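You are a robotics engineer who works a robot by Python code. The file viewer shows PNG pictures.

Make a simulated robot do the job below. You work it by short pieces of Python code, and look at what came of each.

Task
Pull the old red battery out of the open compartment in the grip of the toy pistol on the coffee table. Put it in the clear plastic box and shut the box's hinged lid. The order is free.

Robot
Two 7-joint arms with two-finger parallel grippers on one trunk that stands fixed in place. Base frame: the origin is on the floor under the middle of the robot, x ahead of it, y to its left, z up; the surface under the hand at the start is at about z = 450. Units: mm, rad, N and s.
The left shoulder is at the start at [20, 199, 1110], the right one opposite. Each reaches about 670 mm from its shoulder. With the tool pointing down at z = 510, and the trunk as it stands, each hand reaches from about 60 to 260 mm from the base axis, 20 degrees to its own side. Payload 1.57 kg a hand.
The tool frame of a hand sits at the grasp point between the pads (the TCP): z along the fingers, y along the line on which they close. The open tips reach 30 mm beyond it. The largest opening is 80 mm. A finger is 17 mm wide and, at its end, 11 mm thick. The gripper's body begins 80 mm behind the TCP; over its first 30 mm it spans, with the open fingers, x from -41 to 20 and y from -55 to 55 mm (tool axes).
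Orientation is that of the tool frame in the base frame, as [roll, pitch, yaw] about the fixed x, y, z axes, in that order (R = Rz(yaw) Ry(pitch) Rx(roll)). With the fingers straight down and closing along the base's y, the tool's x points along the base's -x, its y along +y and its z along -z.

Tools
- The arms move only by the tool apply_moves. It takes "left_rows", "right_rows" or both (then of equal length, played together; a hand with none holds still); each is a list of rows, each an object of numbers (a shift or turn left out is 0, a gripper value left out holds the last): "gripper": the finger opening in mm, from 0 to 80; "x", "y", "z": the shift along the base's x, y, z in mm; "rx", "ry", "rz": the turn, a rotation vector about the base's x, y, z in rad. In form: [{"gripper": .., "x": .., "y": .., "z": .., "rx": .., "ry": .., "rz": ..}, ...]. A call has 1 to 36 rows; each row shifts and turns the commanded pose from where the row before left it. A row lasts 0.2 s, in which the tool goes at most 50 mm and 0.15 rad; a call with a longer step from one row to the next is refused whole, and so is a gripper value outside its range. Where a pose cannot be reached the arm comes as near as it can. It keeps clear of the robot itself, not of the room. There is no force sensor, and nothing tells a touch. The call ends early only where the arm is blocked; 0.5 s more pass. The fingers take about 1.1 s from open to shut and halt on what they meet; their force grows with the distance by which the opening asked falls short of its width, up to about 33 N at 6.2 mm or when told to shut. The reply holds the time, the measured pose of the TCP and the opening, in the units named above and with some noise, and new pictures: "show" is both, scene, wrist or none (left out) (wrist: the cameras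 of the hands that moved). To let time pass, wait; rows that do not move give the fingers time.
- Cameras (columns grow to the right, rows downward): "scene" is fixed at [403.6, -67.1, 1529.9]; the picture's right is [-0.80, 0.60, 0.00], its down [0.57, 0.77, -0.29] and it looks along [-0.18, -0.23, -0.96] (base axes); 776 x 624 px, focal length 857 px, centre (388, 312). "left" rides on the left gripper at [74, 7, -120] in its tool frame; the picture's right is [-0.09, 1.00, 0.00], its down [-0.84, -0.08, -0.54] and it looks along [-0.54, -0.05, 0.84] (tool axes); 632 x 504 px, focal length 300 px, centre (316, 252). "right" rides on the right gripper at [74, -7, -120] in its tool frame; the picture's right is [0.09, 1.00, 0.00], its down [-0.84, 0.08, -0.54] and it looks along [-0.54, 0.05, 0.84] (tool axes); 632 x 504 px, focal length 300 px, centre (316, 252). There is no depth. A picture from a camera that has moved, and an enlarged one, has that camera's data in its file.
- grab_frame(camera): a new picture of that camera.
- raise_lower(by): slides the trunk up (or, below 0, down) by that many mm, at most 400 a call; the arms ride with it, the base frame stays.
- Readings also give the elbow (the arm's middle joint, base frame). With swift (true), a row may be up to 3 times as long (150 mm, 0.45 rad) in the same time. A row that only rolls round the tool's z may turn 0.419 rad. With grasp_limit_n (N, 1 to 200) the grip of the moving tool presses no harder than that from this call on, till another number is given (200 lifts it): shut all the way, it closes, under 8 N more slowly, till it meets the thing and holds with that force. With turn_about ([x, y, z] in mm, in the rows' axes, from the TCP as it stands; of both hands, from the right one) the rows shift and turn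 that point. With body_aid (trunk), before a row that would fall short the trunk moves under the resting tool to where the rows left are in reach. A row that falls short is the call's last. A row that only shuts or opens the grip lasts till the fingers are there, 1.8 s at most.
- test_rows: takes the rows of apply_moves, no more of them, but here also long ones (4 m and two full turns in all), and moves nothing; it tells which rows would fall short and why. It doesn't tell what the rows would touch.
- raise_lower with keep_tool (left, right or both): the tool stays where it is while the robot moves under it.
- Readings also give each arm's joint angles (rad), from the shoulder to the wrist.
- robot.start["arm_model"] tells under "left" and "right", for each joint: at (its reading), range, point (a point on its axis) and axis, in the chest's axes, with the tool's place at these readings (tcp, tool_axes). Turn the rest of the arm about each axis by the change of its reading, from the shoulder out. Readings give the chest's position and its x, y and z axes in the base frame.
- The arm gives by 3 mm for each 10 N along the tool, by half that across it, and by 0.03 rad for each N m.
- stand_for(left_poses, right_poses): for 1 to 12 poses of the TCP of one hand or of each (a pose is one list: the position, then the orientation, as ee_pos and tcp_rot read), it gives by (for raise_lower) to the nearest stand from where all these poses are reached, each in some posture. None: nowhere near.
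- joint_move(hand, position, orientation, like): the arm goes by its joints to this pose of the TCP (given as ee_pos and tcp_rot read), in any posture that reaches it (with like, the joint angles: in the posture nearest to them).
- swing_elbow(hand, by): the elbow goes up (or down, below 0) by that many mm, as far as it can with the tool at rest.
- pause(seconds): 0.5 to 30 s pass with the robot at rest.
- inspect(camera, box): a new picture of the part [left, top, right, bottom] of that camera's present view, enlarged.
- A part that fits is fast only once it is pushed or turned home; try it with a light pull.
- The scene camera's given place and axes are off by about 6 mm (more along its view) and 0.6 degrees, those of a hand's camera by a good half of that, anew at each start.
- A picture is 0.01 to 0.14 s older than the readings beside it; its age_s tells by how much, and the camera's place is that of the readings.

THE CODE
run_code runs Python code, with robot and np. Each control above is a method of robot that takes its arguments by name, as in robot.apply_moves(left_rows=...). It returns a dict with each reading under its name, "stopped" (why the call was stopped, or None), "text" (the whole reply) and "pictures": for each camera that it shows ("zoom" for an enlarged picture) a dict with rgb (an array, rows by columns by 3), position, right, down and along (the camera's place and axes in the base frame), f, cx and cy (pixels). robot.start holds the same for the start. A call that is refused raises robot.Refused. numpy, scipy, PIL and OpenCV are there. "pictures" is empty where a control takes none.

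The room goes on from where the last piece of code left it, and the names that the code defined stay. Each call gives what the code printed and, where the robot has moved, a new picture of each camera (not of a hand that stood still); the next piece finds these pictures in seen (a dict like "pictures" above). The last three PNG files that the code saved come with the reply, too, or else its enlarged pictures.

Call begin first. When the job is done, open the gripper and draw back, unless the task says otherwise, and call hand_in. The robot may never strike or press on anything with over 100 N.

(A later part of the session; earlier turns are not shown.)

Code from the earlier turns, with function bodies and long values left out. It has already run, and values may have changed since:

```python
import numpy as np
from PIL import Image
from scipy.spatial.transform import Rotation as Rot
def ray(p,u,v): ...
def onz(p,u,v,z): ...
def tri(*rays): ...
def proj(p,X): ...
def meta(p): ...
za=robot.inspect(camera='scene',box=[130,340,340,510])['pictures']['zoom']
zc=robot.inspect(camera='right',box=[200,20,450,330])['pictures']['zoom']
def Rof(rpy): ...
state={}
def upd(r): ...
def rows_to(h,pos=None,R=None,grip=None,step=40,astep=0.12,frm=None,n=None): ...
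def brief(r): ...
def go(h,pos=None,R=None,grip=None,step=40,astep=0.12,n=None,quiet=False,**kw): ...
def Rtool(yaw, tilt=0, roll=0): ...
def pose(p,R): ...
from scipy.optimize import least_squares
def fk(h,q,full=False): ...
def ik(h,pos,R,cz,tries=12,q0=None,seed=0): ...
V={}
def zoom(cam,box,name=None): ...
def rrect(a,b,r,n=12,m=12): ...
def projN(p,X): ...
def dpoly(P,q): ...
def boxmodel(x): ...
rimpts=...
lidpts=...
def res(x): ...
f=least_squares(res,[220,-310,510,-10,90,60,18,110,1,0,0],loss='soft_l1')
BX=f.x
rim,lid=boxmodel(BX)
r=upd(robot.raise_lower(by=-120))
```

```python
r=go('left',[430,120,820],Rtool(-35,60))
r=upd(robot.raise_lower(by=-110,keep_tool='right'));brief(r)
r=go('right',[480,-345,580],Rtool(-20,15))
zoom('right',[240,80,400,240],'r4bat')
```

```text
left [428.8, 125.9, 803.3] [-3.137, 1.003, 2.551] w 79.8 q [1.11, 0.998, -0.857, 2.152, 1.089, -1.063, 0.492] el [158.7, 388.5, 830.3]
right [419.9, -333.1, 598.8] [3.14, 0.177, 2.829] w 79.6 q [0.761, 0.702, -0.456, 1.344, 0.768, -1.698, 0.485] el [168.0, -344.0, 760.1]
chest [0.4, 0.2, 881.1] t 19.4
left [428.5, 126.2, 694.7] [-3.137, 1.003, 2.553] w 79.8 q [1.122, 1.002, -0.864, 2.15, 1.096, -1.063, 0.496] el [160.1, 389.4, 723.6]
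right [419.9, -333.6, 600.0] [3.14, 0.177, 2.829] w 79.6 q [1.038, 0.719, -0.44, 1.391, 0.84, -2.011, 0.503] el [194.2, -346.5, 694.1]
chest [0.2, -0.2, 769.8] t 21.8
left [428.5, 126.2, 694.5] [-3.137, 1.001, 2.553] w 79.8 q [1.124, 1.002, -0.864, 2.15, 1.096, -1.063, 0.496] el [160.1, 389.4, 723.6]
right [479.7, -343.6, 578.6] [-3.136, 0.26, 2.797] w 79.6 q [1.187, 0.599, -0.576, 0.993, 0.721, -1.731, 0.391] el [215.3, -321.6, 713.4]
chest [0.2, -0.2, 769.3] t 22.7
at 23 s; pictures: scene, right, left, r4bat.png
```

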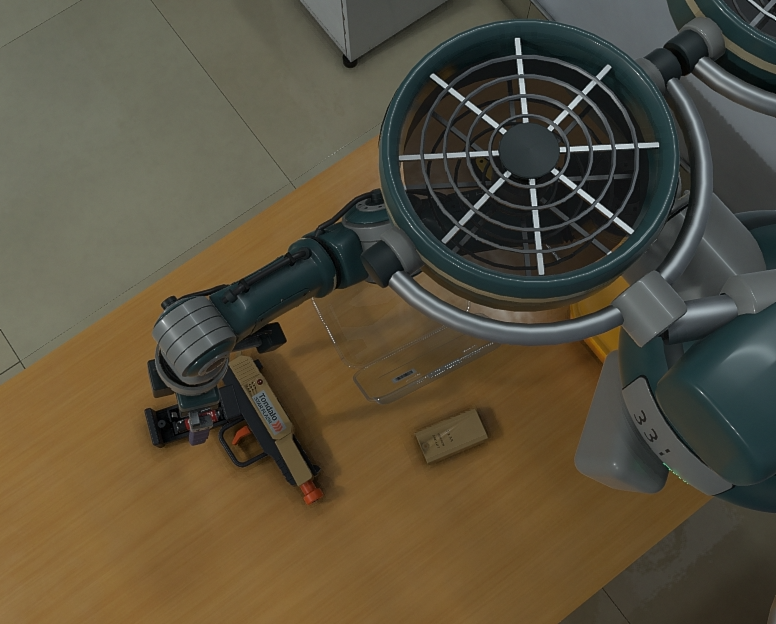

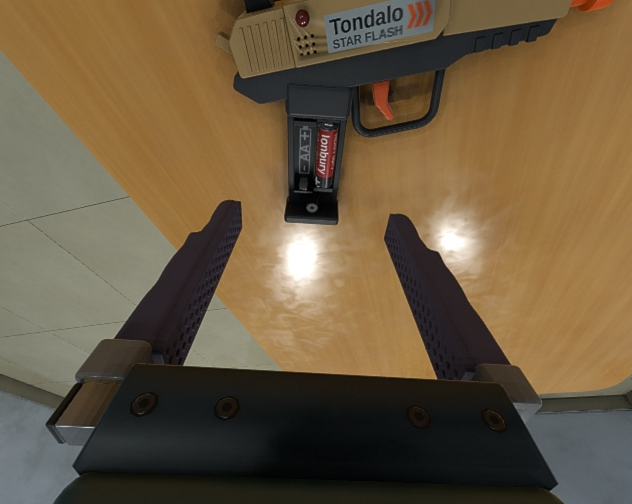

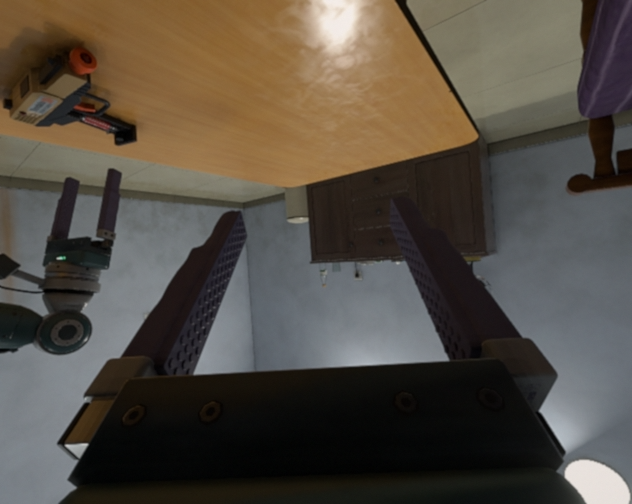

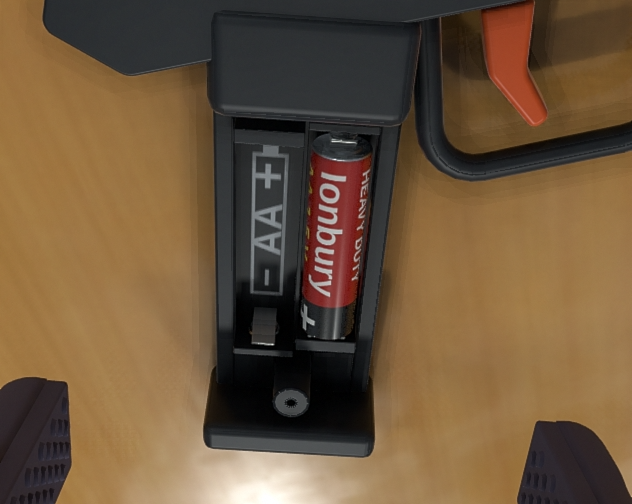

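```python
r=go('right',[465,-410,545],Rtool(-20,20),quiet=True)
p=robot.grab_frame(camera='right')['pictures']['right'];V['r5']=p
c=proj(p,[497,-347,470]);print(c)
zoom('right',[c[0]-75,max(0,c[1]-75),c[0]+75,max(0,c[1]-75)+150],'r5bat')
r=go('right',[500,-275,545],Rtool(-20,20))
p=robot.grab_frame(camera='right')['pictures']['right'];V['r6']=p
c=proj(p,[497,-347,470]);print(c)
zoom('right',[c[0]-75,max(0,c[1]-75),c[0]+75,max(0,c[1]-75)+150],'r6bat')
```

```text
[423.2 174. ]
left [428.4, 125.9, 694.3] [-3.137, 1.002, 2.553] w 79.8 q [1.124, 1.0, -0.864, 2.15, 1.098, -1.063, 0.496] el [160.1, 389.4, 723.6]
right [498.2, -276.1, 545.8] [3.14, 0.348, 2.793] w 79.6 q [1.075, 0.489, -0.642, 1.14, 0.641, -1.639, 0.609] el [221.8, -297.1, 682.0]
chest [0.1, -0.4, 768.3] t 25.1
[216.9 167.6]
at 25 s; pictures: scene, right, r5bat.png, r6bat.png
```

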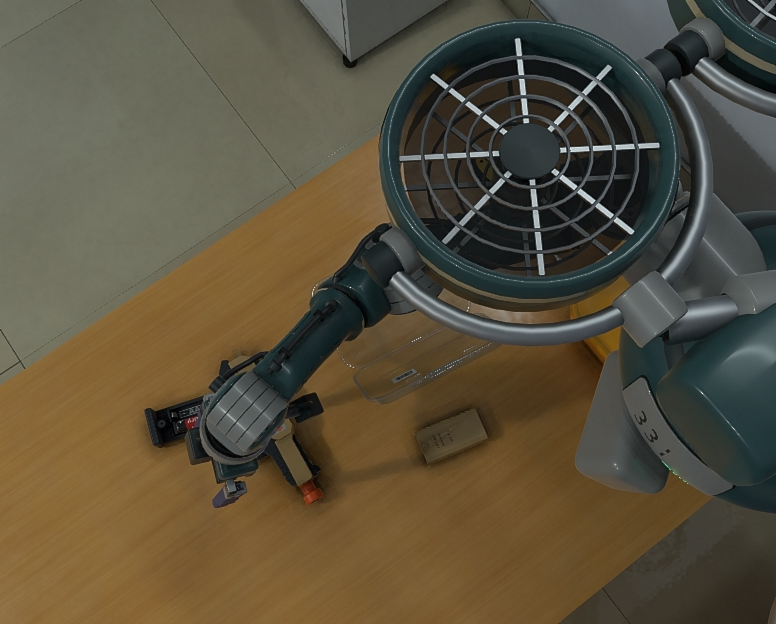

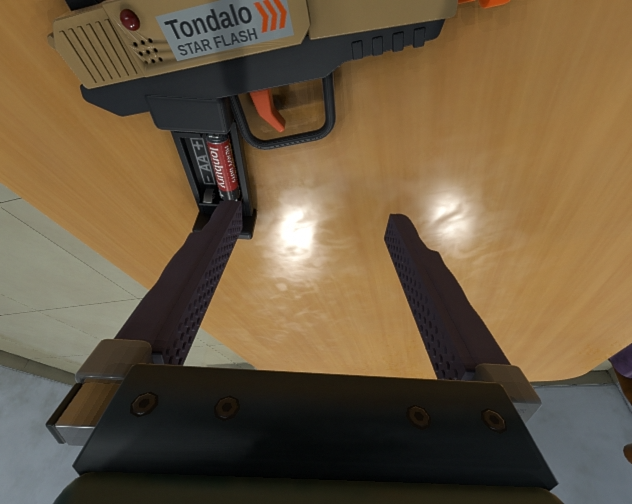

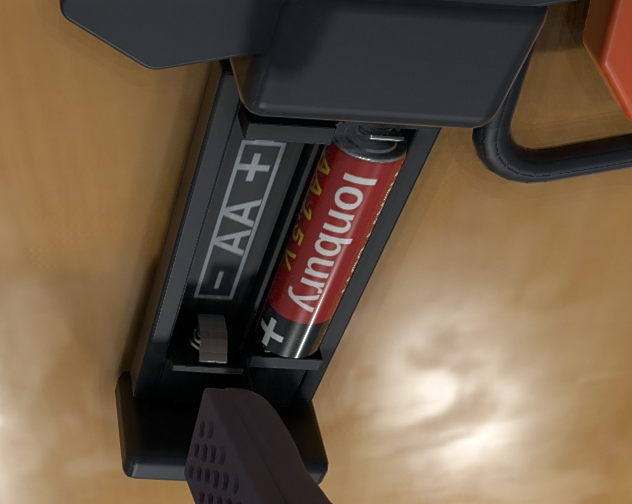

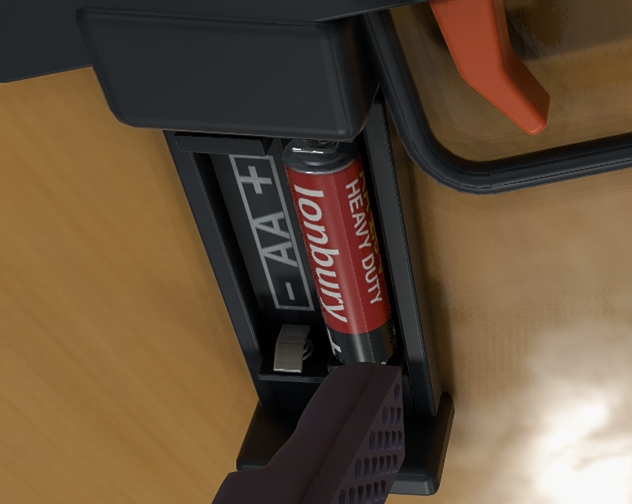

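```python
F={'I':dict(r3bat=(341,188),r4bat=(333,178),r5bat=(360,180),r6bat=(311,193)),
'y':dict(r3bat=(323,292),r4bat=(322,287),r5bat=(301,302),r6bat=(333,308)),
'floor+':dict(r3bat=(268,174),r4bat=(268,169),r5bat=(254,169),r6bat=(255,180)),
'floor-':dict(r3bat=(262,277),r4bat=(267,277),r5bat=(219,278),r6bat=(291,293)),
'bat+':dict(r3bat=(308,322),r4bat=(309,316),r5bat=(271,334)),
'tab':dict(r3bat=(354,153),r4bat=(345,141),r5bat=(386,138),r6bat=(314,150)),
'blkL':dict(r4bat=(218,112),r5bat=(255,112),r6bat=(125,122)),
'blkR':dict(r4bat=(398,122),r5bat=(493,122),r6bat=(345,136)),
'tab2':dict(r3bat=(258,349),r4bat=(262,343),r5bat=(213,360),r6bat=(287,371)),
'boss':dict(r2bat=(211,435),r3bat=(286,414),r4bat=(291,402)),
'trigtip':dict(r3bat=(563,143),r4bat=(538,123),r6bat=(535,131)),
}
P={}
for k,v in F.items():
    P[k],e=tri(*[ray(V[n],*uv) for n,uv in v.items()]);print(k,P[k],e)
sil={'r3bat':[(318,175),(305,300),(384,180),(362,315)],'r4bat':[(310,165),(302,300),(373,165),(357,300)],'r5bat':[(325,155),(272,305),(404,165),(330,325)],'r6bat':[(285,175),(326,320),(362,165),(391,315)]}
def res(x):
    c=np.array([495,x[0],x[1]]);a=np.array([np.cos(x[2]),np.sin(x[2]),x[3]]);o=[]
    for n,v in sil.items():
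        for uv in v:
            o0,d=ray(V[n],*uv);m=np.cross(a,d);m/=np.linalg.norm(m);o.append(abs((c-o0)@m)-x[4])
    return o
f=least_squares(res,[-345,463,-.35,0,7]);print(f.x.round(3).tolist(),np.round(f.fun,1),np.degrees(f.x[2]))
```

```text
I [ 481.7 -340.3  470.9] [0.6, 0.6, 1.0, 1.7]
y [ 508.3 -350.   470.8] [0.8, 0.1, 0.4, 1.1]
floor+ [ 482.8 -356.9  458.6] [0.6, 1.2, 0.2, 1.9]
floor- [ 510.3 -365.2  457.9] [0.4, 0.6, 1.3, 1.9]
bat+ [ 517.5 -355.7  468.2] [0.4, 0.2, 0.2]
tab [ 474.7 -336.   469.5] [0.6, 0.5, 0.9, 1.5]
blkL [ 458.  -359.3  479.3] [0.4, 0.9, 1.0]
blkR [ 467.9 -323.   481.8] [0.8, 1.4, 1.3]
tab2 [ 520.9 -368.6  471.4] [0.8, 0.8, 1.0, 1.7]
boss [ 538.6 -366.   474.7] [0.3, 0.5, 0.4]
trigtip [ 480.  -294.6  472. ] [1.0, 0.6, 1.2]
[-342.794, 465.857, -0.308, 0.007, 6.916] [-0.3 -0.5  0.5  0.2  0.7  0.8 -0.1 -0.5  0.  -0.7 -0.1 -0.4  0.2 -0.2
  0.3  0.1] -17.64427452316053
at 25 s; pictures: none, as the robot has not moved
```

```python
YAW=-17.6
Bc=np.array([498.5,-344,465.3]);ax=np.array([np.cos(np.radians(YAW)),np.sin(np.radians(YAW)),0]);lat=np.array([-ax[1],ax[0],0])
def tcp_for_tip(tip,R): return np.array(tip)-30*R.as_matrix()[:,2]
Rg=Rtool(YAW,14)
for dz in (0,30,80):
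    e,q=ik('right',tcp_for_tip(Bc+[0,0,dz],Rg),Rg,769,tries=1,q0=state['last']['right_joint angles']);print(dz,round(e,1),np.round(q,2).tolist())
r=go('right',tcp_for_tip(Bc+[0,0,35],Rg),Rg,grip=22,step=20)
def gam(p,name,g=0.55):
    Image.fromarray((255*(p['rgb']/255.)**g).astype(np.uint8)).save(name+'.png')
gam(zoom('right',[245,110,385,260]),'a');V['r7']=robot.grab_frame(camera='right')['pictures']['right']
gam(zoom('left',[50,90,155,180]),'b')
gam(V['r6bat'],'c')
```

```text
0 6.3 [1.05, 0.55, -0.61, 0.85, 0.71, -1.48, 0.33]
30 5.6 [1.09, 0.57, -0.59, 0.91, 0.71, -1.56, 0.34]
80 3.3 [1.23, 0.57, -0.63, 0.89, 0.75, -1.67, 0.33]
left [428.7, 126.0, 694.3] [-3.137, 1.002, 2.553] w 79.8 q [1.124, 1.002, -0.864, 2.15, 1.098, -1.063, 0.496] el [160.1, 389.4, 723.6]
right [492.1, -342.9, 528.6] [-3.141, 0.249, 2.837] w 21.6 q [1.154, 0.538, -0.611, 0.81, 0.714, -1.553, 0.302] el [224.4, -307.2, 701.5]
chest [0.4, -0.4, 768.3] t 26.2
at 26 s; pictures: scene, right, a.png, b.png, c.png
```

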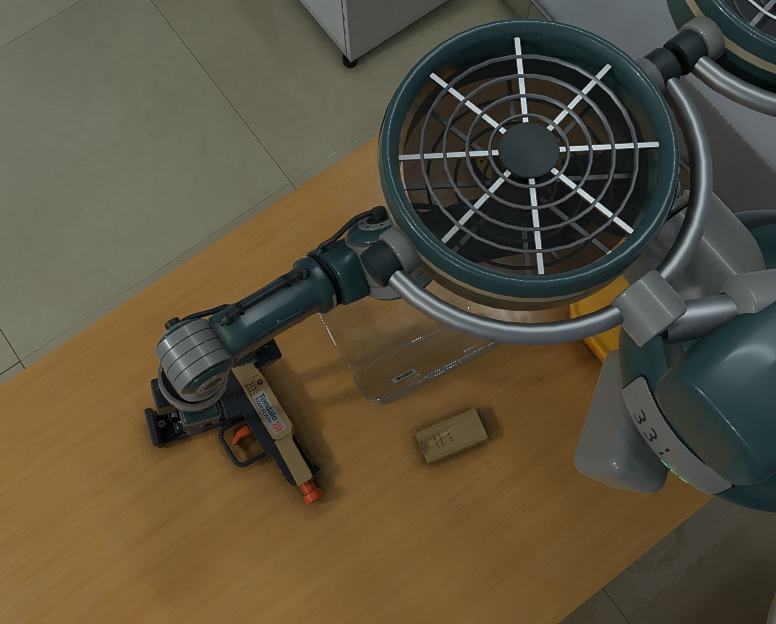

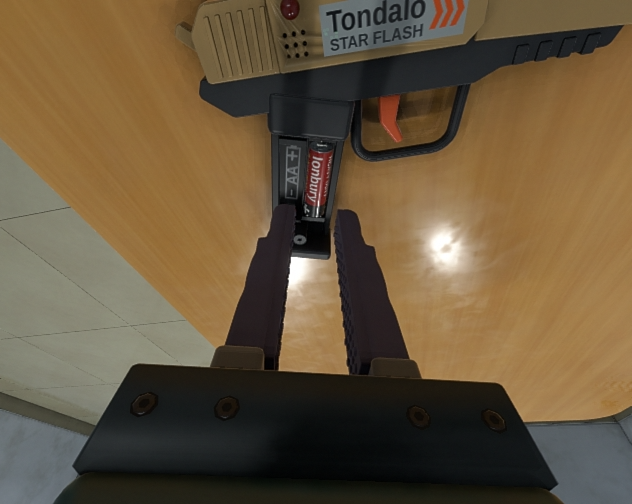

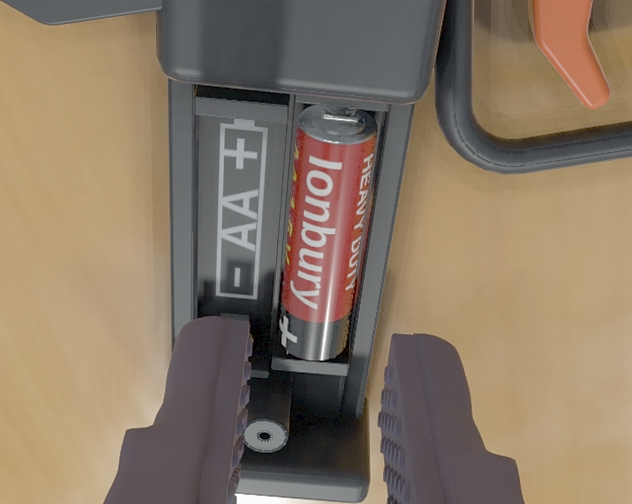

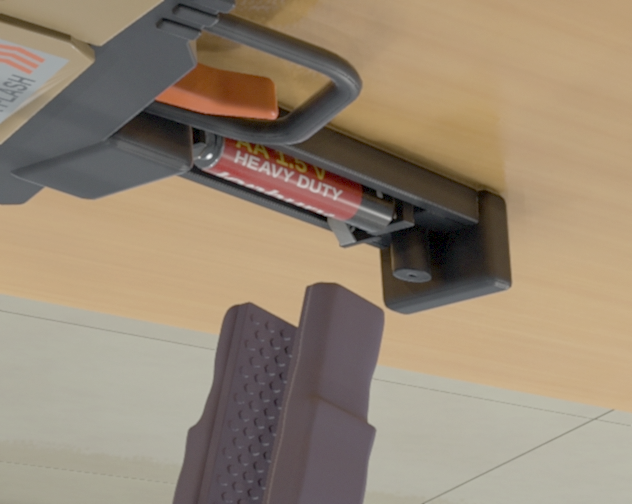

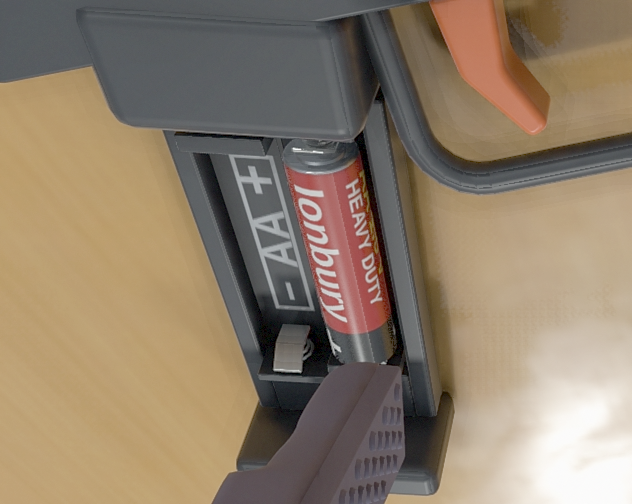

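```python
z7=zoom('right',[245,110,385,260]);V['r7bat']=z7
F={'wallR':dict(r3bat=(368,398),r4bat=(367,388),r5bat=(312,400),r6bat=(433,415),r7bat=(360,415)),
'wallL':dict(r3bat=(201,393),r4bat=(219,387),r5bat=(135,397),r6bat=(262,405)),
'I':dict(r3bat=(341,188),r4bat=(333,178),r5bat=(360,180),r6bat=(311,193),r7bat=(325,163)),
'boss':dict(r2bat=(211,435),r3bat=(286,414),r4bat=(291,402),r7bat=(265,435)),
'floor+':dict(r3bat=(268,174),r4bat=(268,169),r5bat=(254,169),r6bat=(255,180),r7bat=(240,153)),
'buttR':dict(r3bat=(376,472),r4bat=(372,455),r5bat=(326,476),r6bat=(433,492),r7bat=(365,499))}
for k,v in F.items():
    P[k],e=tri(*[ray(V[n],*uv) for n,uv in v.items()]);print(k,P[k],e,'loc',np.array([(P[k]-Bc)@ax,(P[k]-Bc)@lat,(P[k]-Bc)[2]]))
p0,Rn,w=state['right']
for y in (-w/2,w/2):
    for x in (8.5,6,-8.5):
        print(y,x,proj(z7,p0+Rn.apply([x,y,30])))
print('bat axis proj',proj(z7,Bc+[0,0,0]),proj(z7,Bc+ax*25),proj(z7,Bc-ax*24))
Image.fromarray(z7['rgb']).save('a.png')
```

```text
wallR [ 547.1 -346.7  464.6] [0.3, 0.3, 1.8, 1.9, 0.5] loc [47.2 12.2 -0.7]
wallL [ 537.  -387.1  463.6] [0.4, 0.5, 1.4, 0.6] loc [ 49.8 -29.4  -1.7]
I [ 481.8 -340.4  470.9] [0.6, 0.5, 1.1, 1.6, 0.4] loc [-17.   -1.7   5.6]
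boss [ 535.4 -365.1  478.9] [0.5, 0.7, 0.2, 0.5] loc [41.5 -9.  13.6]
floor+ [ 483.  -357.   458.6] [0.7, 1.4, 0.4, 1.8, 0.7] loc [-10.9 -17.1  -6.7]
buttR [ 555.  -346.9  482.7] [0.4, 0.8, 2.6, 1.7, 0.8] loc [54.7 14.3 17.4]
-10.8 8.5 [255.7 296.2]
-10.8 6 [254.8 310.6]
-10.8 -8.5 [250.  389.7]
10.8 8.5 [389.1 307.6]
10.8 6 [387.1 321.9]
10.8 -8.5 [376.3 400. ]
bat axis proj [327.7 229. ] [316.  332.9] [341.2 108.5]
at 26 s; pictures: a.png
```

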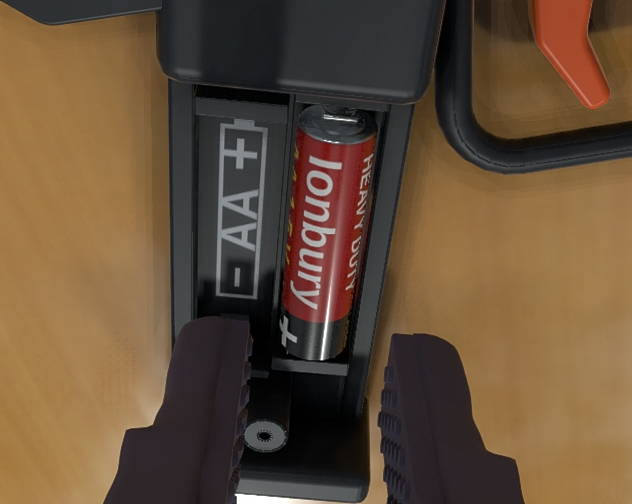

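```python
r=upd(robot.raise_lower(by=-30,keep_tool='right'))
Rg=Rtool(YAW,11)
Bg=Bc-ax*2.0
print(robot.test_rows(right_rows=rows_to('right',tcp_for_tip(Bg+[0,0,-3],Rg),Rg,step=1000,astep=10))['text'])
r=go('right',tcp_for_tip(Bg+[0,0,12],Rg),Rg,grip=22,step=8)
def tip(h='right'):
    p,R,w=state[h];return p+30*R.as_matrix()[:,2]
def loc(X): return np.array([(X-Bc)@ax,(X-Bc)@lat,(X-Bc)[2]])
print(loc(tip()))
def zat(cam,X,half,name,g=0.6):
    p=robot.grab_frame(camera=cam)['pictures'][cam];c=proj(p,X);H,W=p['rgb'].shape[:2]
    hw=half*1.25
    x0=int(np.clip(c[0]-hw,0,W-2*hw));y0=int(np.clip(c[1]-half,0,H-2*half))
    z=zoom(cam,[x0,y0,x0+2*hw,y0+2*half]);V[name]=z;gam(z,name,g);return z
zat('right',Bc,65,'a');zat('left',Bc,42,'b')
```

```text
every row is in reach
left [428.6, 126.0, 664.1] [-3.135, 1.002, 2.554] w 79.8 q [1.119, 1.0, -0.86, 2.15, 1.094, -1.063, 0.494] el [159.3, 390.0, 692.5]
right [490.7, -341.6, 504.4] [3.137, 0.187, 2.833] w 21.6 q [1.25, 0.482, -0.625, 0.63, 0.716, -1.566, 0.234] el [236.0, -297.4, 689.7]
chest [-0.4, 1.6, 740.6] t 28.6
[-2.6  0.1  9.6]
at 29 s; pictures: scene, right, left, a.png, b.png
```

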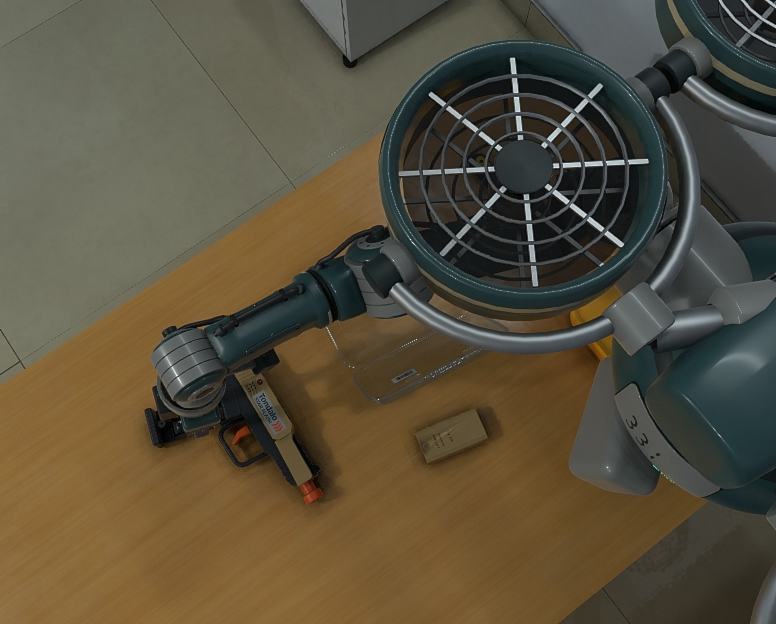

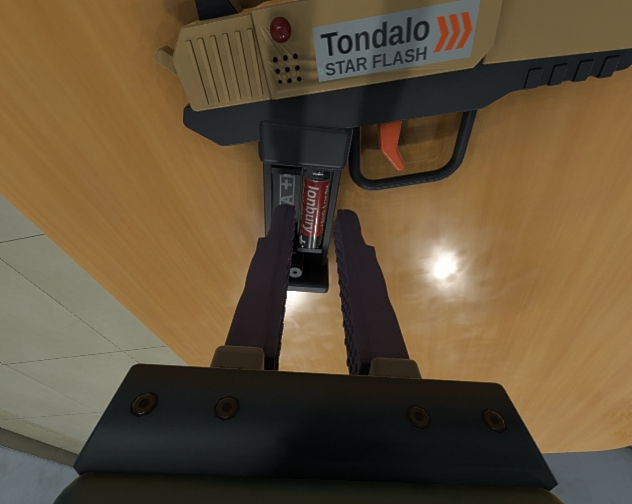

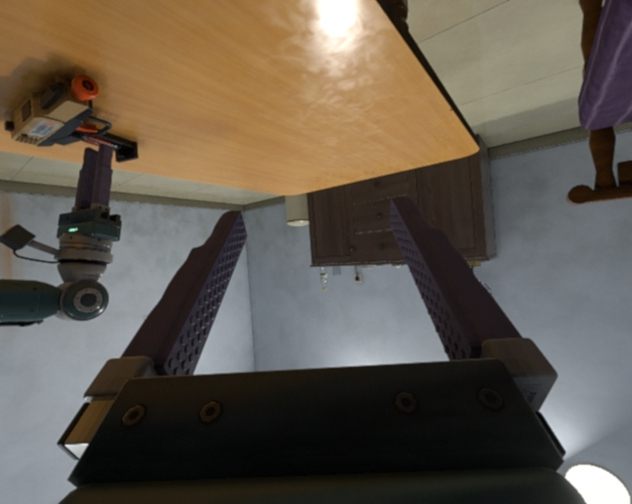

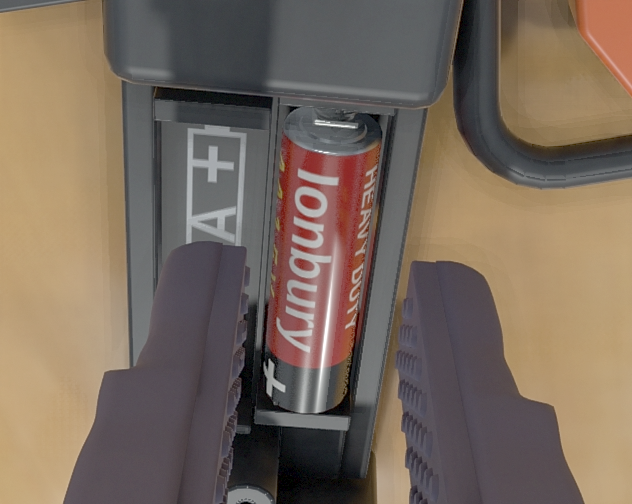

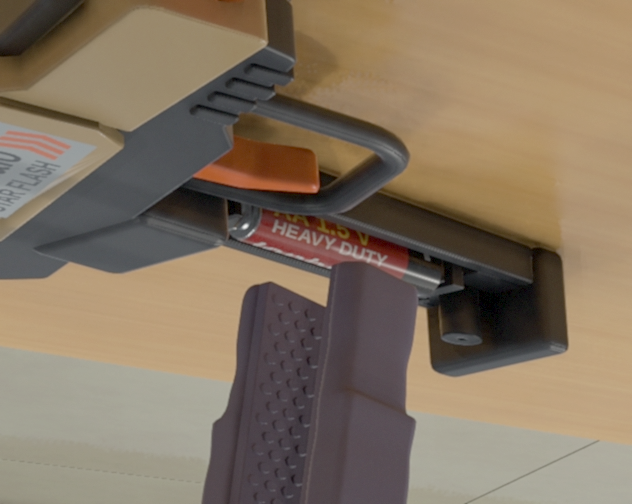

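```python
def mv(h,d=(0,0,0),rv=(0,0,0),n=1,grip=None,wait=0,quiet=True,**kw):
    d=np.array(d,float)/n;rv=np.array(rv,float)/n
    row=dict(x=float(d[0]),y=float(d[1]),z=float(d[2]),rx=float(rv[0]),ry=float(rv[1]),rz=float(rv[2]))
    if grip is not None: row['gripper']=float(grip)
    r=upd(robot.apply_moves(**{h+'_rows':[dict(row) for _ in range(n)]+[dict(x=0.0)]*wait},**kw))
    if not quiet or r['stopped']: brief(r)
    return r
mv('right',-0.5*lat,grip=18,wait=2)
print(loc(tip()),state['right'][2])
mv('right',[0,0,-7],n=3,wait=1)
print(loc(tip()),state['right'][2])
zat('right',Bc,65,'a');zat('left',Bc,42,'b')
```

```text
[-2.3 -0.2 10.6] 18.0
[-2.4  0.4  4.3] 18.0
at 31 s; pictures: scene, right, a.png, b.png
```

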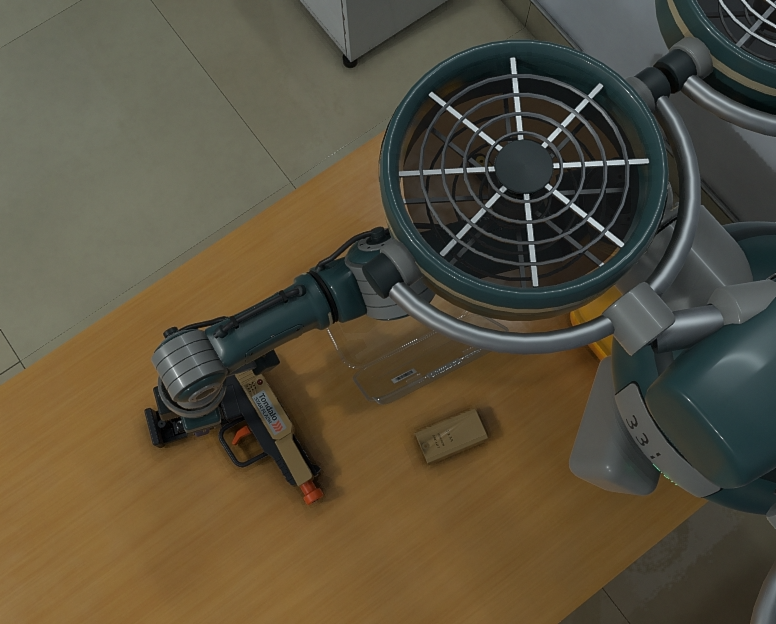

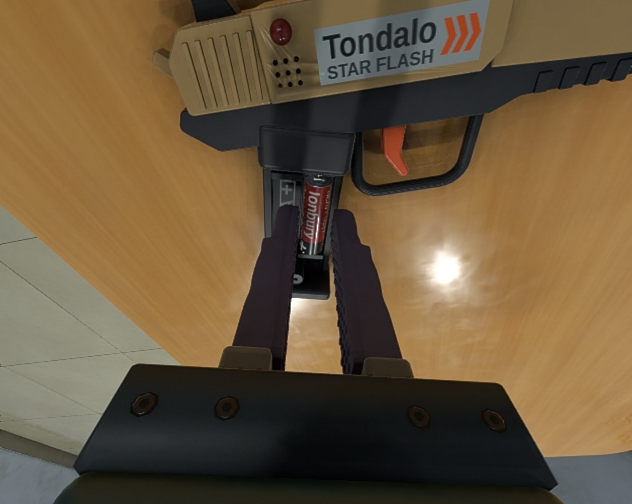

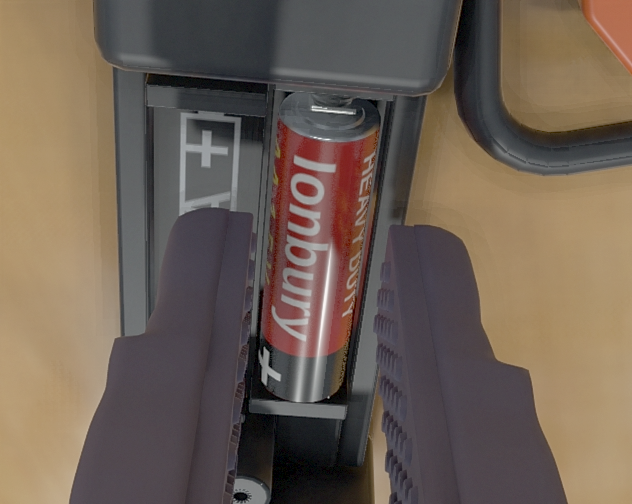

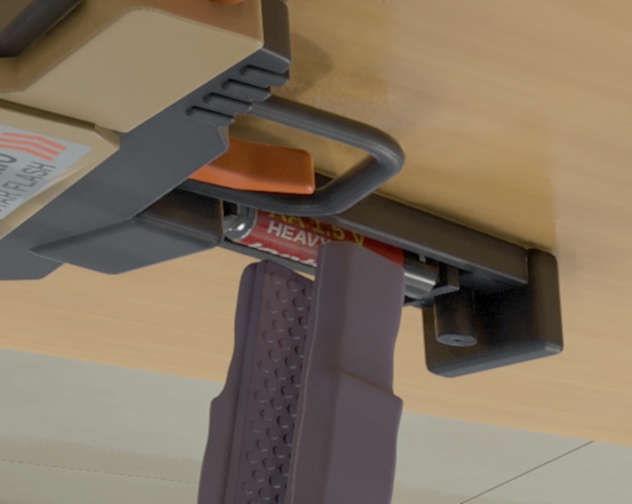

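```python
mv('right',[0,0,-5],n=3,wait=2)
print(loc(tip()),state['right'][2])
zat('right',Bc,65,'a');zat('left',Bc,42,'b')
```

```text
[-1.7  1.   0. ] 18.0
at 32 s; pictures: scene, right, a.png, b.png
```

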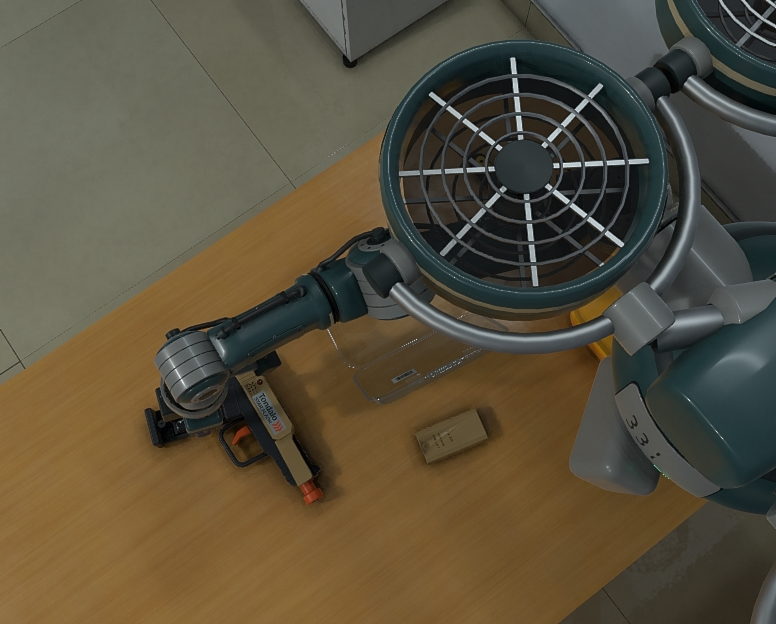

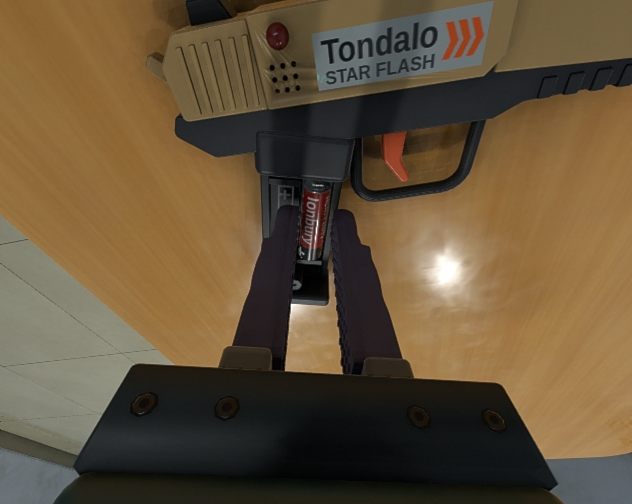

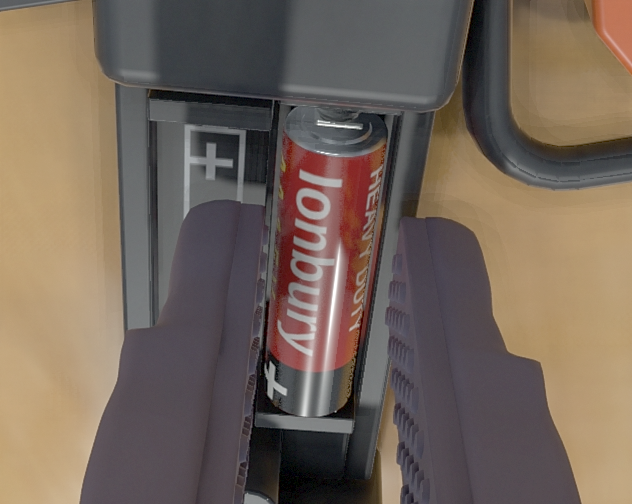

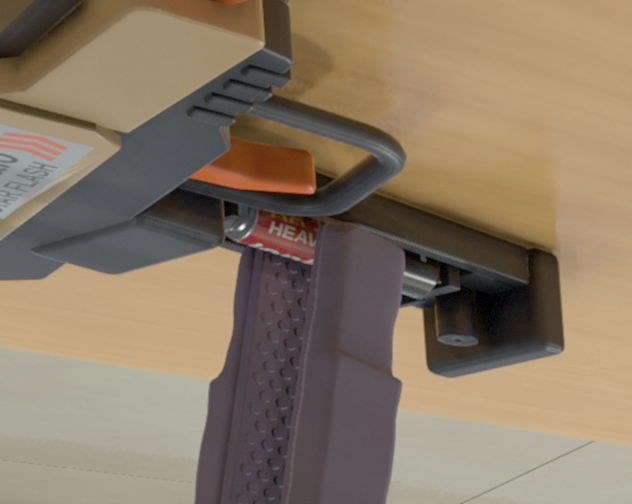

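```python
mv('right',np.array([0,0,-2.])-0.7*lat,n=2,wait=2)
print(loc(tip()),state['right'][2],state['last']['right_tcp_rot'])
zat('right',Bc,65,'a');zat('left',Bc,42,'b')
```

```text
[-2.3  1.1 -1.2] 18.0 [3.137, 0.188, 2.83]
at 33 s; pictures: scene, a.png, b.png
```

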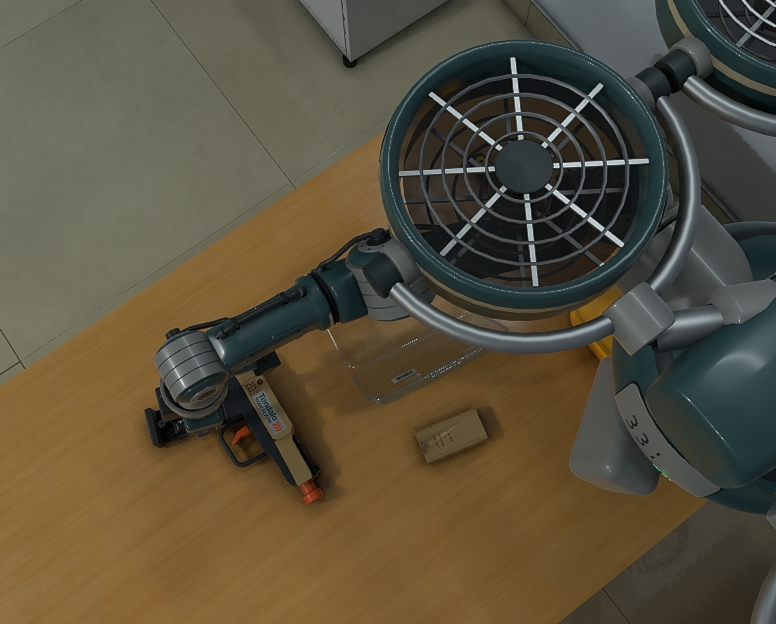

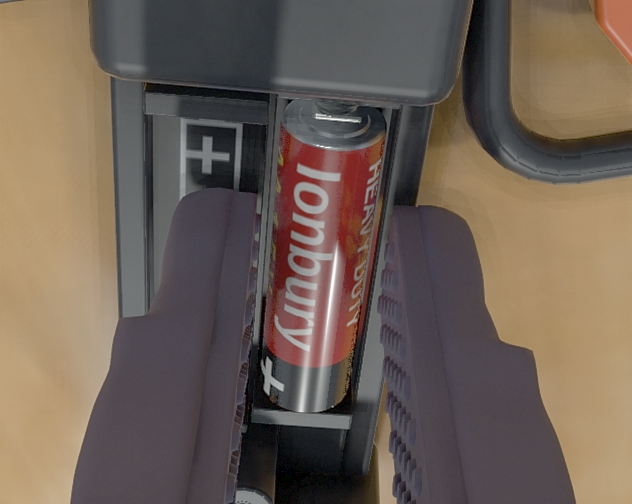

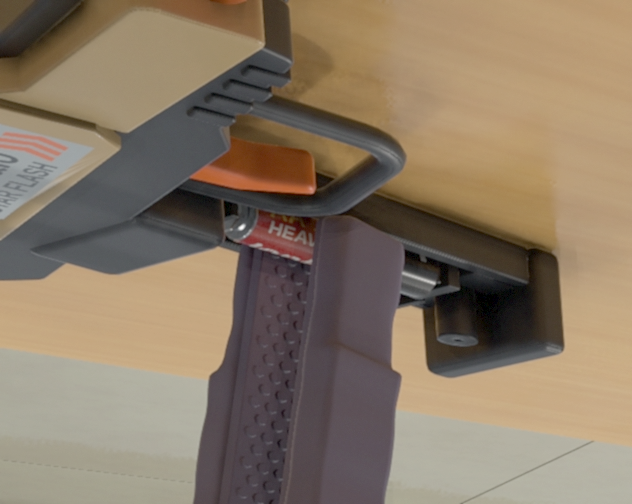

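```python
mv('right',[0,0,-0.8],n=1,wait=1)
print(loc(tip()),state['right'][2],state['last']['right_tcp_rot'])
mv('right',grip=0,wait=2)
print(loc(tip()),state['right'][2],state['last']['right_tcp_rot'])
zat('right',Bc,65,'a');zat('left',Bc,42,'b')
```

```text
[-2.3  1.1 -1.3] 18.0 [3.136, 0.186, 2.833]
[-2.   1.1 -1.2] 13.0 [3.136, 0.187, 2.83]
at 34 s; pictures: scene, right, a.png, b.png
```

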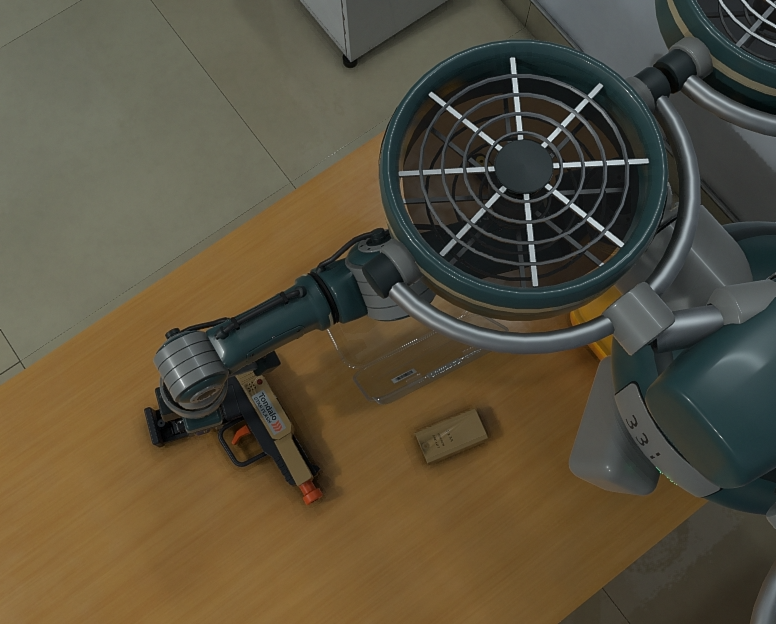

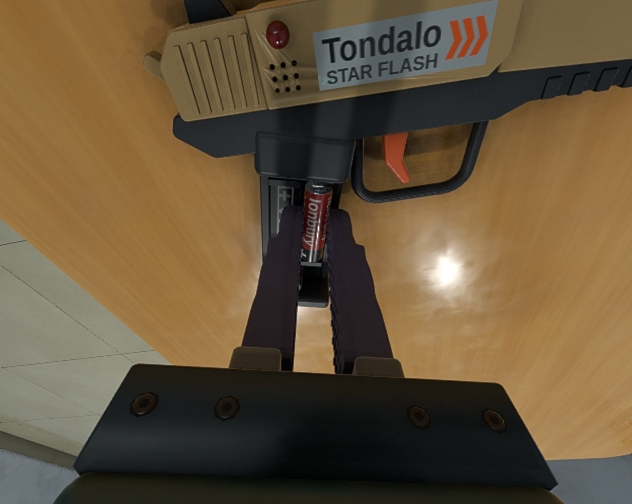

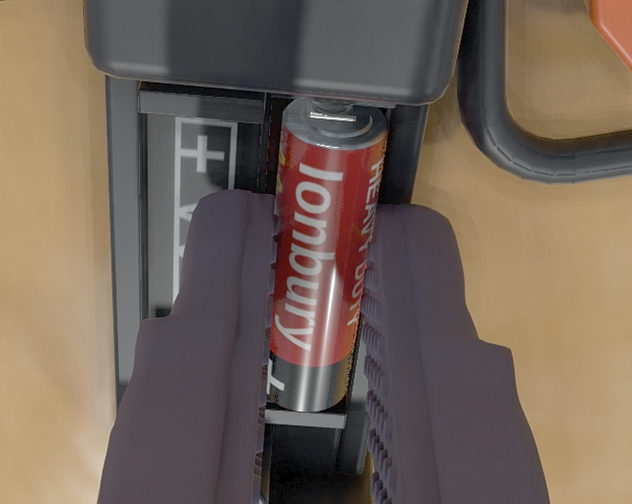

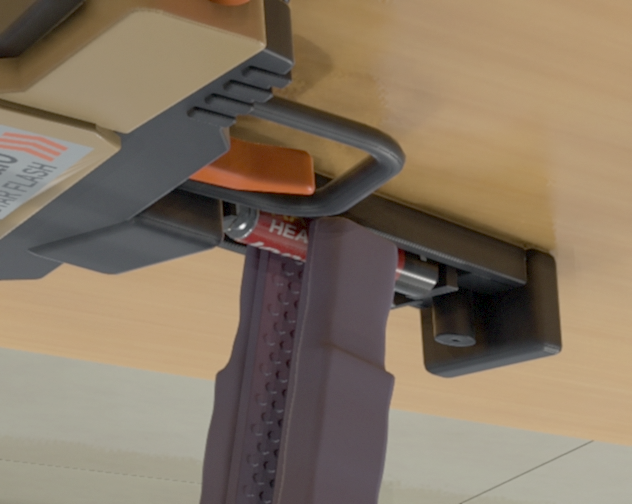

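```python
mv('right',[0,0,6],n=6,wait=1)
print(loc(tip()),state['right'][2],state['last']['right_tcp_rot'])
zat('right',Bc,65,'a');zat('left',Bc,42,'b')
```

```text
[-2.6  1.1  1.8] 13.0 [3.136, 0.187, 2.834]
at 36 s; pictures: scene, right, a.png, b.png
```

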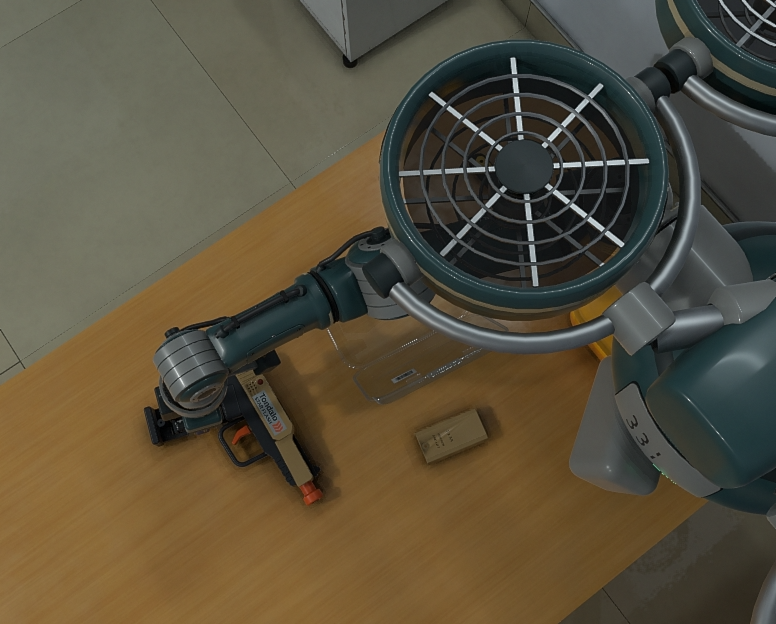

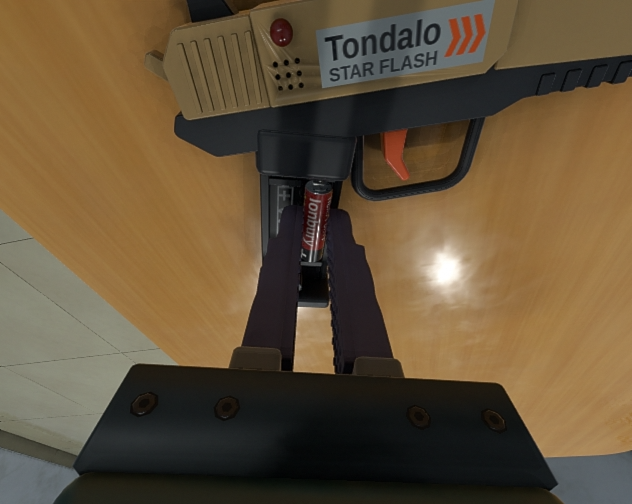

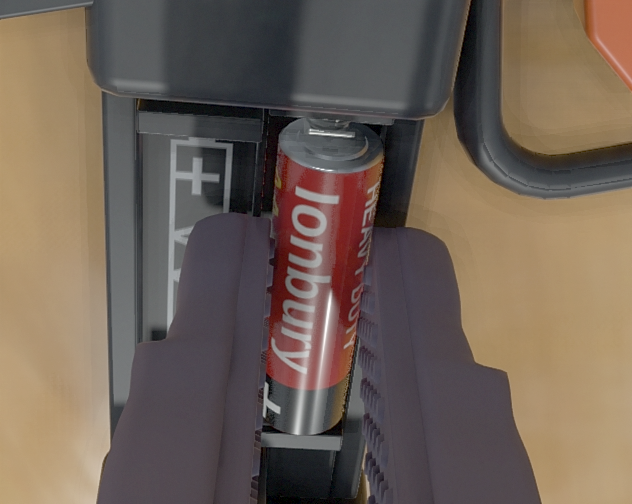

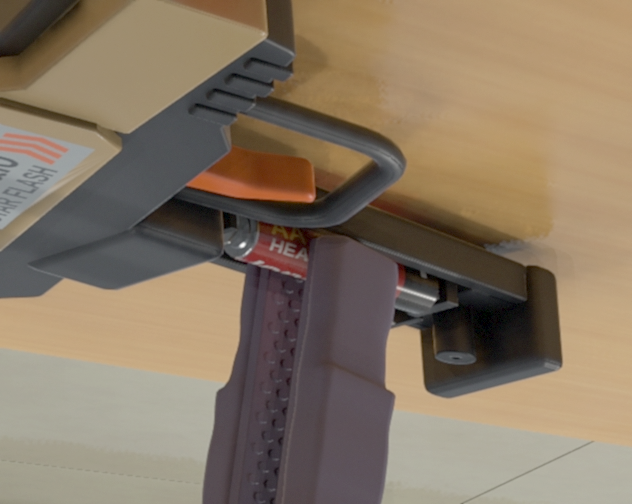

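```python
mv('right',[0,0,-5],n=5,wait=1)
print(loc(tip()),state['right'][2],state['last']['right_tcp_rot'])
p=V['r7']
for n,uv in dict(lab_ll=(325,56),lab_lr=(466,35),frame_lo1=(352,99),frame_lo2=(470,82),frame_up=(400,62),slide_front=(485,20),frame_f=(560,50)).items(): print(n,onz(p,*uv,479))
p=V['r2bat']
for n,uv in dict(top1=(200,88),top2=(430,65),lab_ul=(254,125),lab_ur=(429,99),lab_lr=(431,148),fr=(420,175)).items(): print(n,onz(p,*uv,479))
ql=state['last']['left_joint angles']
for tp in ([440,-280,480],[445,-265,480]):
  for yaw in (-45,-55,-65):
    for t in (50,60,70):
        R=Rtool(yaw,t);e,q=ik('left',tcp_for_tip(tp,R),R,740,tries=1,q0=ql)
        P_,_,pts=fk('left',q,True)
        print(tp,yaw,t,round(e,1),np.round(q,2).tolist(),'el',(pts[3]+[0,0,740]).round(),'wr',(pts[5]+[0,0,740]).round())
```

```text
[-2.3 -0.4 -1.4] 13.0 [3.134, 0.187, 2.835]
lab_ll [ 430.7 -326.4  479. ]
lab_lr [ 435.5 -268.6  479. ]
frame_lo1 [ 450.6 -317.3  479. ]
frame_lo2 [ 454.3 -264.5  479. ]
frame_up [ 439.7 -295.   479. ]
slide_front [ 431.9 -262.   479. ]
frame_f [ 449.2 -229.8  479. ]
top1 [ 397.5 -338.9  479. ]
top2 [ 406.1 -267.8  479. ]
lab_ul [ 413.5 -324.8  479. ]
lab_ur [ 417.2 -269.3  479. ]
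lab_lr [ 434.2 -270.6  479. ]
fr [ 443.1 -275.1  479. ]
[440, -280, 480] -45 50 31.2 [1.19, -0.35, -1.57, 0.93, 0.61, -0.68, 0.81] el [220.  92. 661.] wr [ 302. -112.  628.]
[440, -280, 480] -45 60 18.2 [1.09, -0.35, -1.57, 0.92, 0.27, -0.59, 1.01] el [211.  92. 640.] wr [ 290. -112.  599.]
[440, -280, 480] -45 70 19.5 [0.73, -0.35, -1.15, 0.95, -0.09, -0.45, 0.68] el [173.  94. 587.] wr [283. -98. 566.]
[440, -280, 480] -55 50 24.4 [1.22, -0.35, -1.57, 0.83, 0.89, -0.56, 0.45] el [223.  92. 666.] wr [ 323. -103.  629.]
[440, -280, 480] -55 60 9.8 [1.13, -0.35, -1.57, 0.81, 0.63, -0.4, 0.61] el [215.  92. 648.] wr [ 317. -100.  600.]
[440, -280, 480] -55 70 4.0 [0.93, -0.35, -1.37, 0.76, 0.21, -0.24, 0.68] el [196.  93. 614.] wr [309. -92. 563.]
[440, -280, 480] -65 50 24.6 [1.24, -0.35, -1.57, 0.73, 1.3, -0.49, -0.04] el [224.  92. 671.] wr [345. -90. 630.]
[440, -280, 480] -65 60 10.9 [1.16, -0.35, -1.57, 0.67, 1.4, -0.31, -0.21] el [218.  92. 655.] wr [344. -83. 600.]
[440, -280, 480] -65 70 29.0 [0.89, -0.2, -1.3, 0.98, 0.66, -0.29, 0.13] el [203. 126. 601.] wr [316. -63. 569.]
[445, -265, 480] -45 50 21.0 [1.21, -0.35, -1.57, 0.9, 0.65, -0.68, 0.78] el [222.  92. 663.] wr [ 309. -110.  630.]
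[445, -265, 480] -45 60 7.5 [1.1, -0.35, -1.57, 0.9, 0.3, -0.58, 0.99] el [212.  92. 642.] wr [ 297. -109.  600.]
[445, -265, 480] -45 70 5.2 [0.8, -0.35, -1.24, 0.9, -0.16, -0.45, 0.88] el [181.  93. 595.] wr [ 286. -100.  564.]
[445, -265, 480] -55 50 18.2 [1.06, -0.35, -1.24, 0.85, 0.7, -0.69, 0.22] el [212.  93. 641.] wr [329. -96. 630.]
[445, -265, 480] -55 60 0.0 [1.13, -0.35, -1.55, 0.76, 0.72, -0.39, 0.51] el [216.  92. 649.] wr [326. -95. 600.]
[445, -265, 480] -55 70 2.3 [0.83, -0.35, -1.14, 0.77, 0.47, -0.25, 0.17] el [188.  95. 602.] wr [318. -81. 560.]
[445, -265, 480] -65 50 16.3 [1.26, -0.35, -1.57, 0.68, 1.4, -0.51, -0.14] el [225.  92. 673.] wr [354. -84. 631.]
[445, -265, 480] -65 60 6.6 [1.02, -0.35, -1.2, 0.66, 1.21, -0.44, -0.44] el [209.  94. 635.] wr [352. -72. 595.]
[445, -265, 480] -65 70 22.7 [0.91, -0.19, -1.31, 0.97, 0.73, -0.27, 0.08] el [207. 129. 605.] wr [323. -56. 569.]
at 37 s; pictures: scene, right
```

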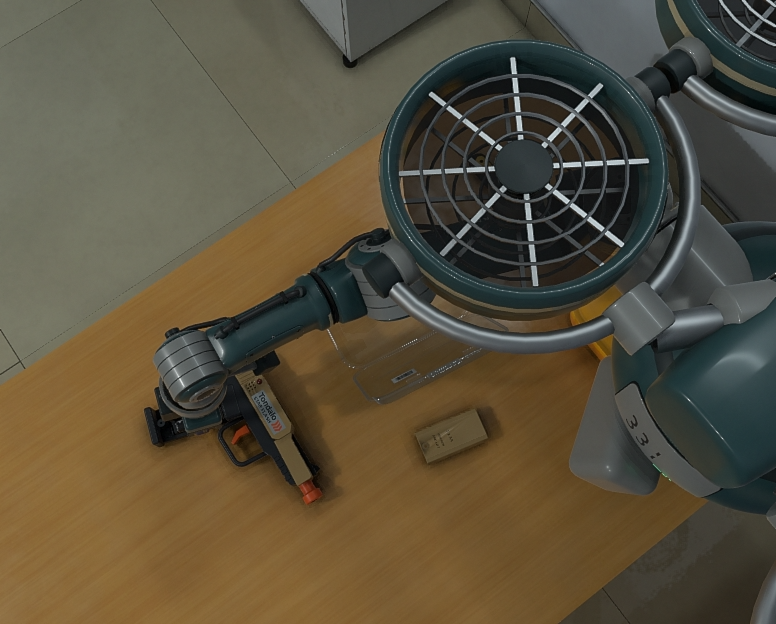

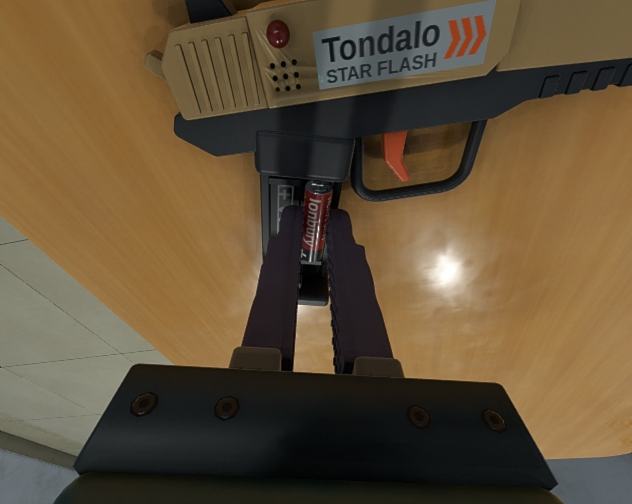

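```python
PIV=tip()-24.5*ax+np.array([0,0,-8.4]);print(PIV)
def lever(deg,d=(0,0,0),n=6):
    ta=PIV-state['right'][0]
    r=mv('right',d,-np.radians(deg)*lat,n=n,wait=1,turn_about=[float(x) for x in ta])
    print(loc(tip()),state['right'][2],state['last']['right_tcp_rot'])
lever(6,(0,0,-0.5))
zat('right',Bc,65,'a');zat('left',Bc,42,'b')
```

```text
[ 472.8 -336.3  455.5]
[-2.4 -0.7  1.4] 13.0 [3.139, 0.294, 2.83]
at 39 s; pictures: scene, right, a.png, b.png
```

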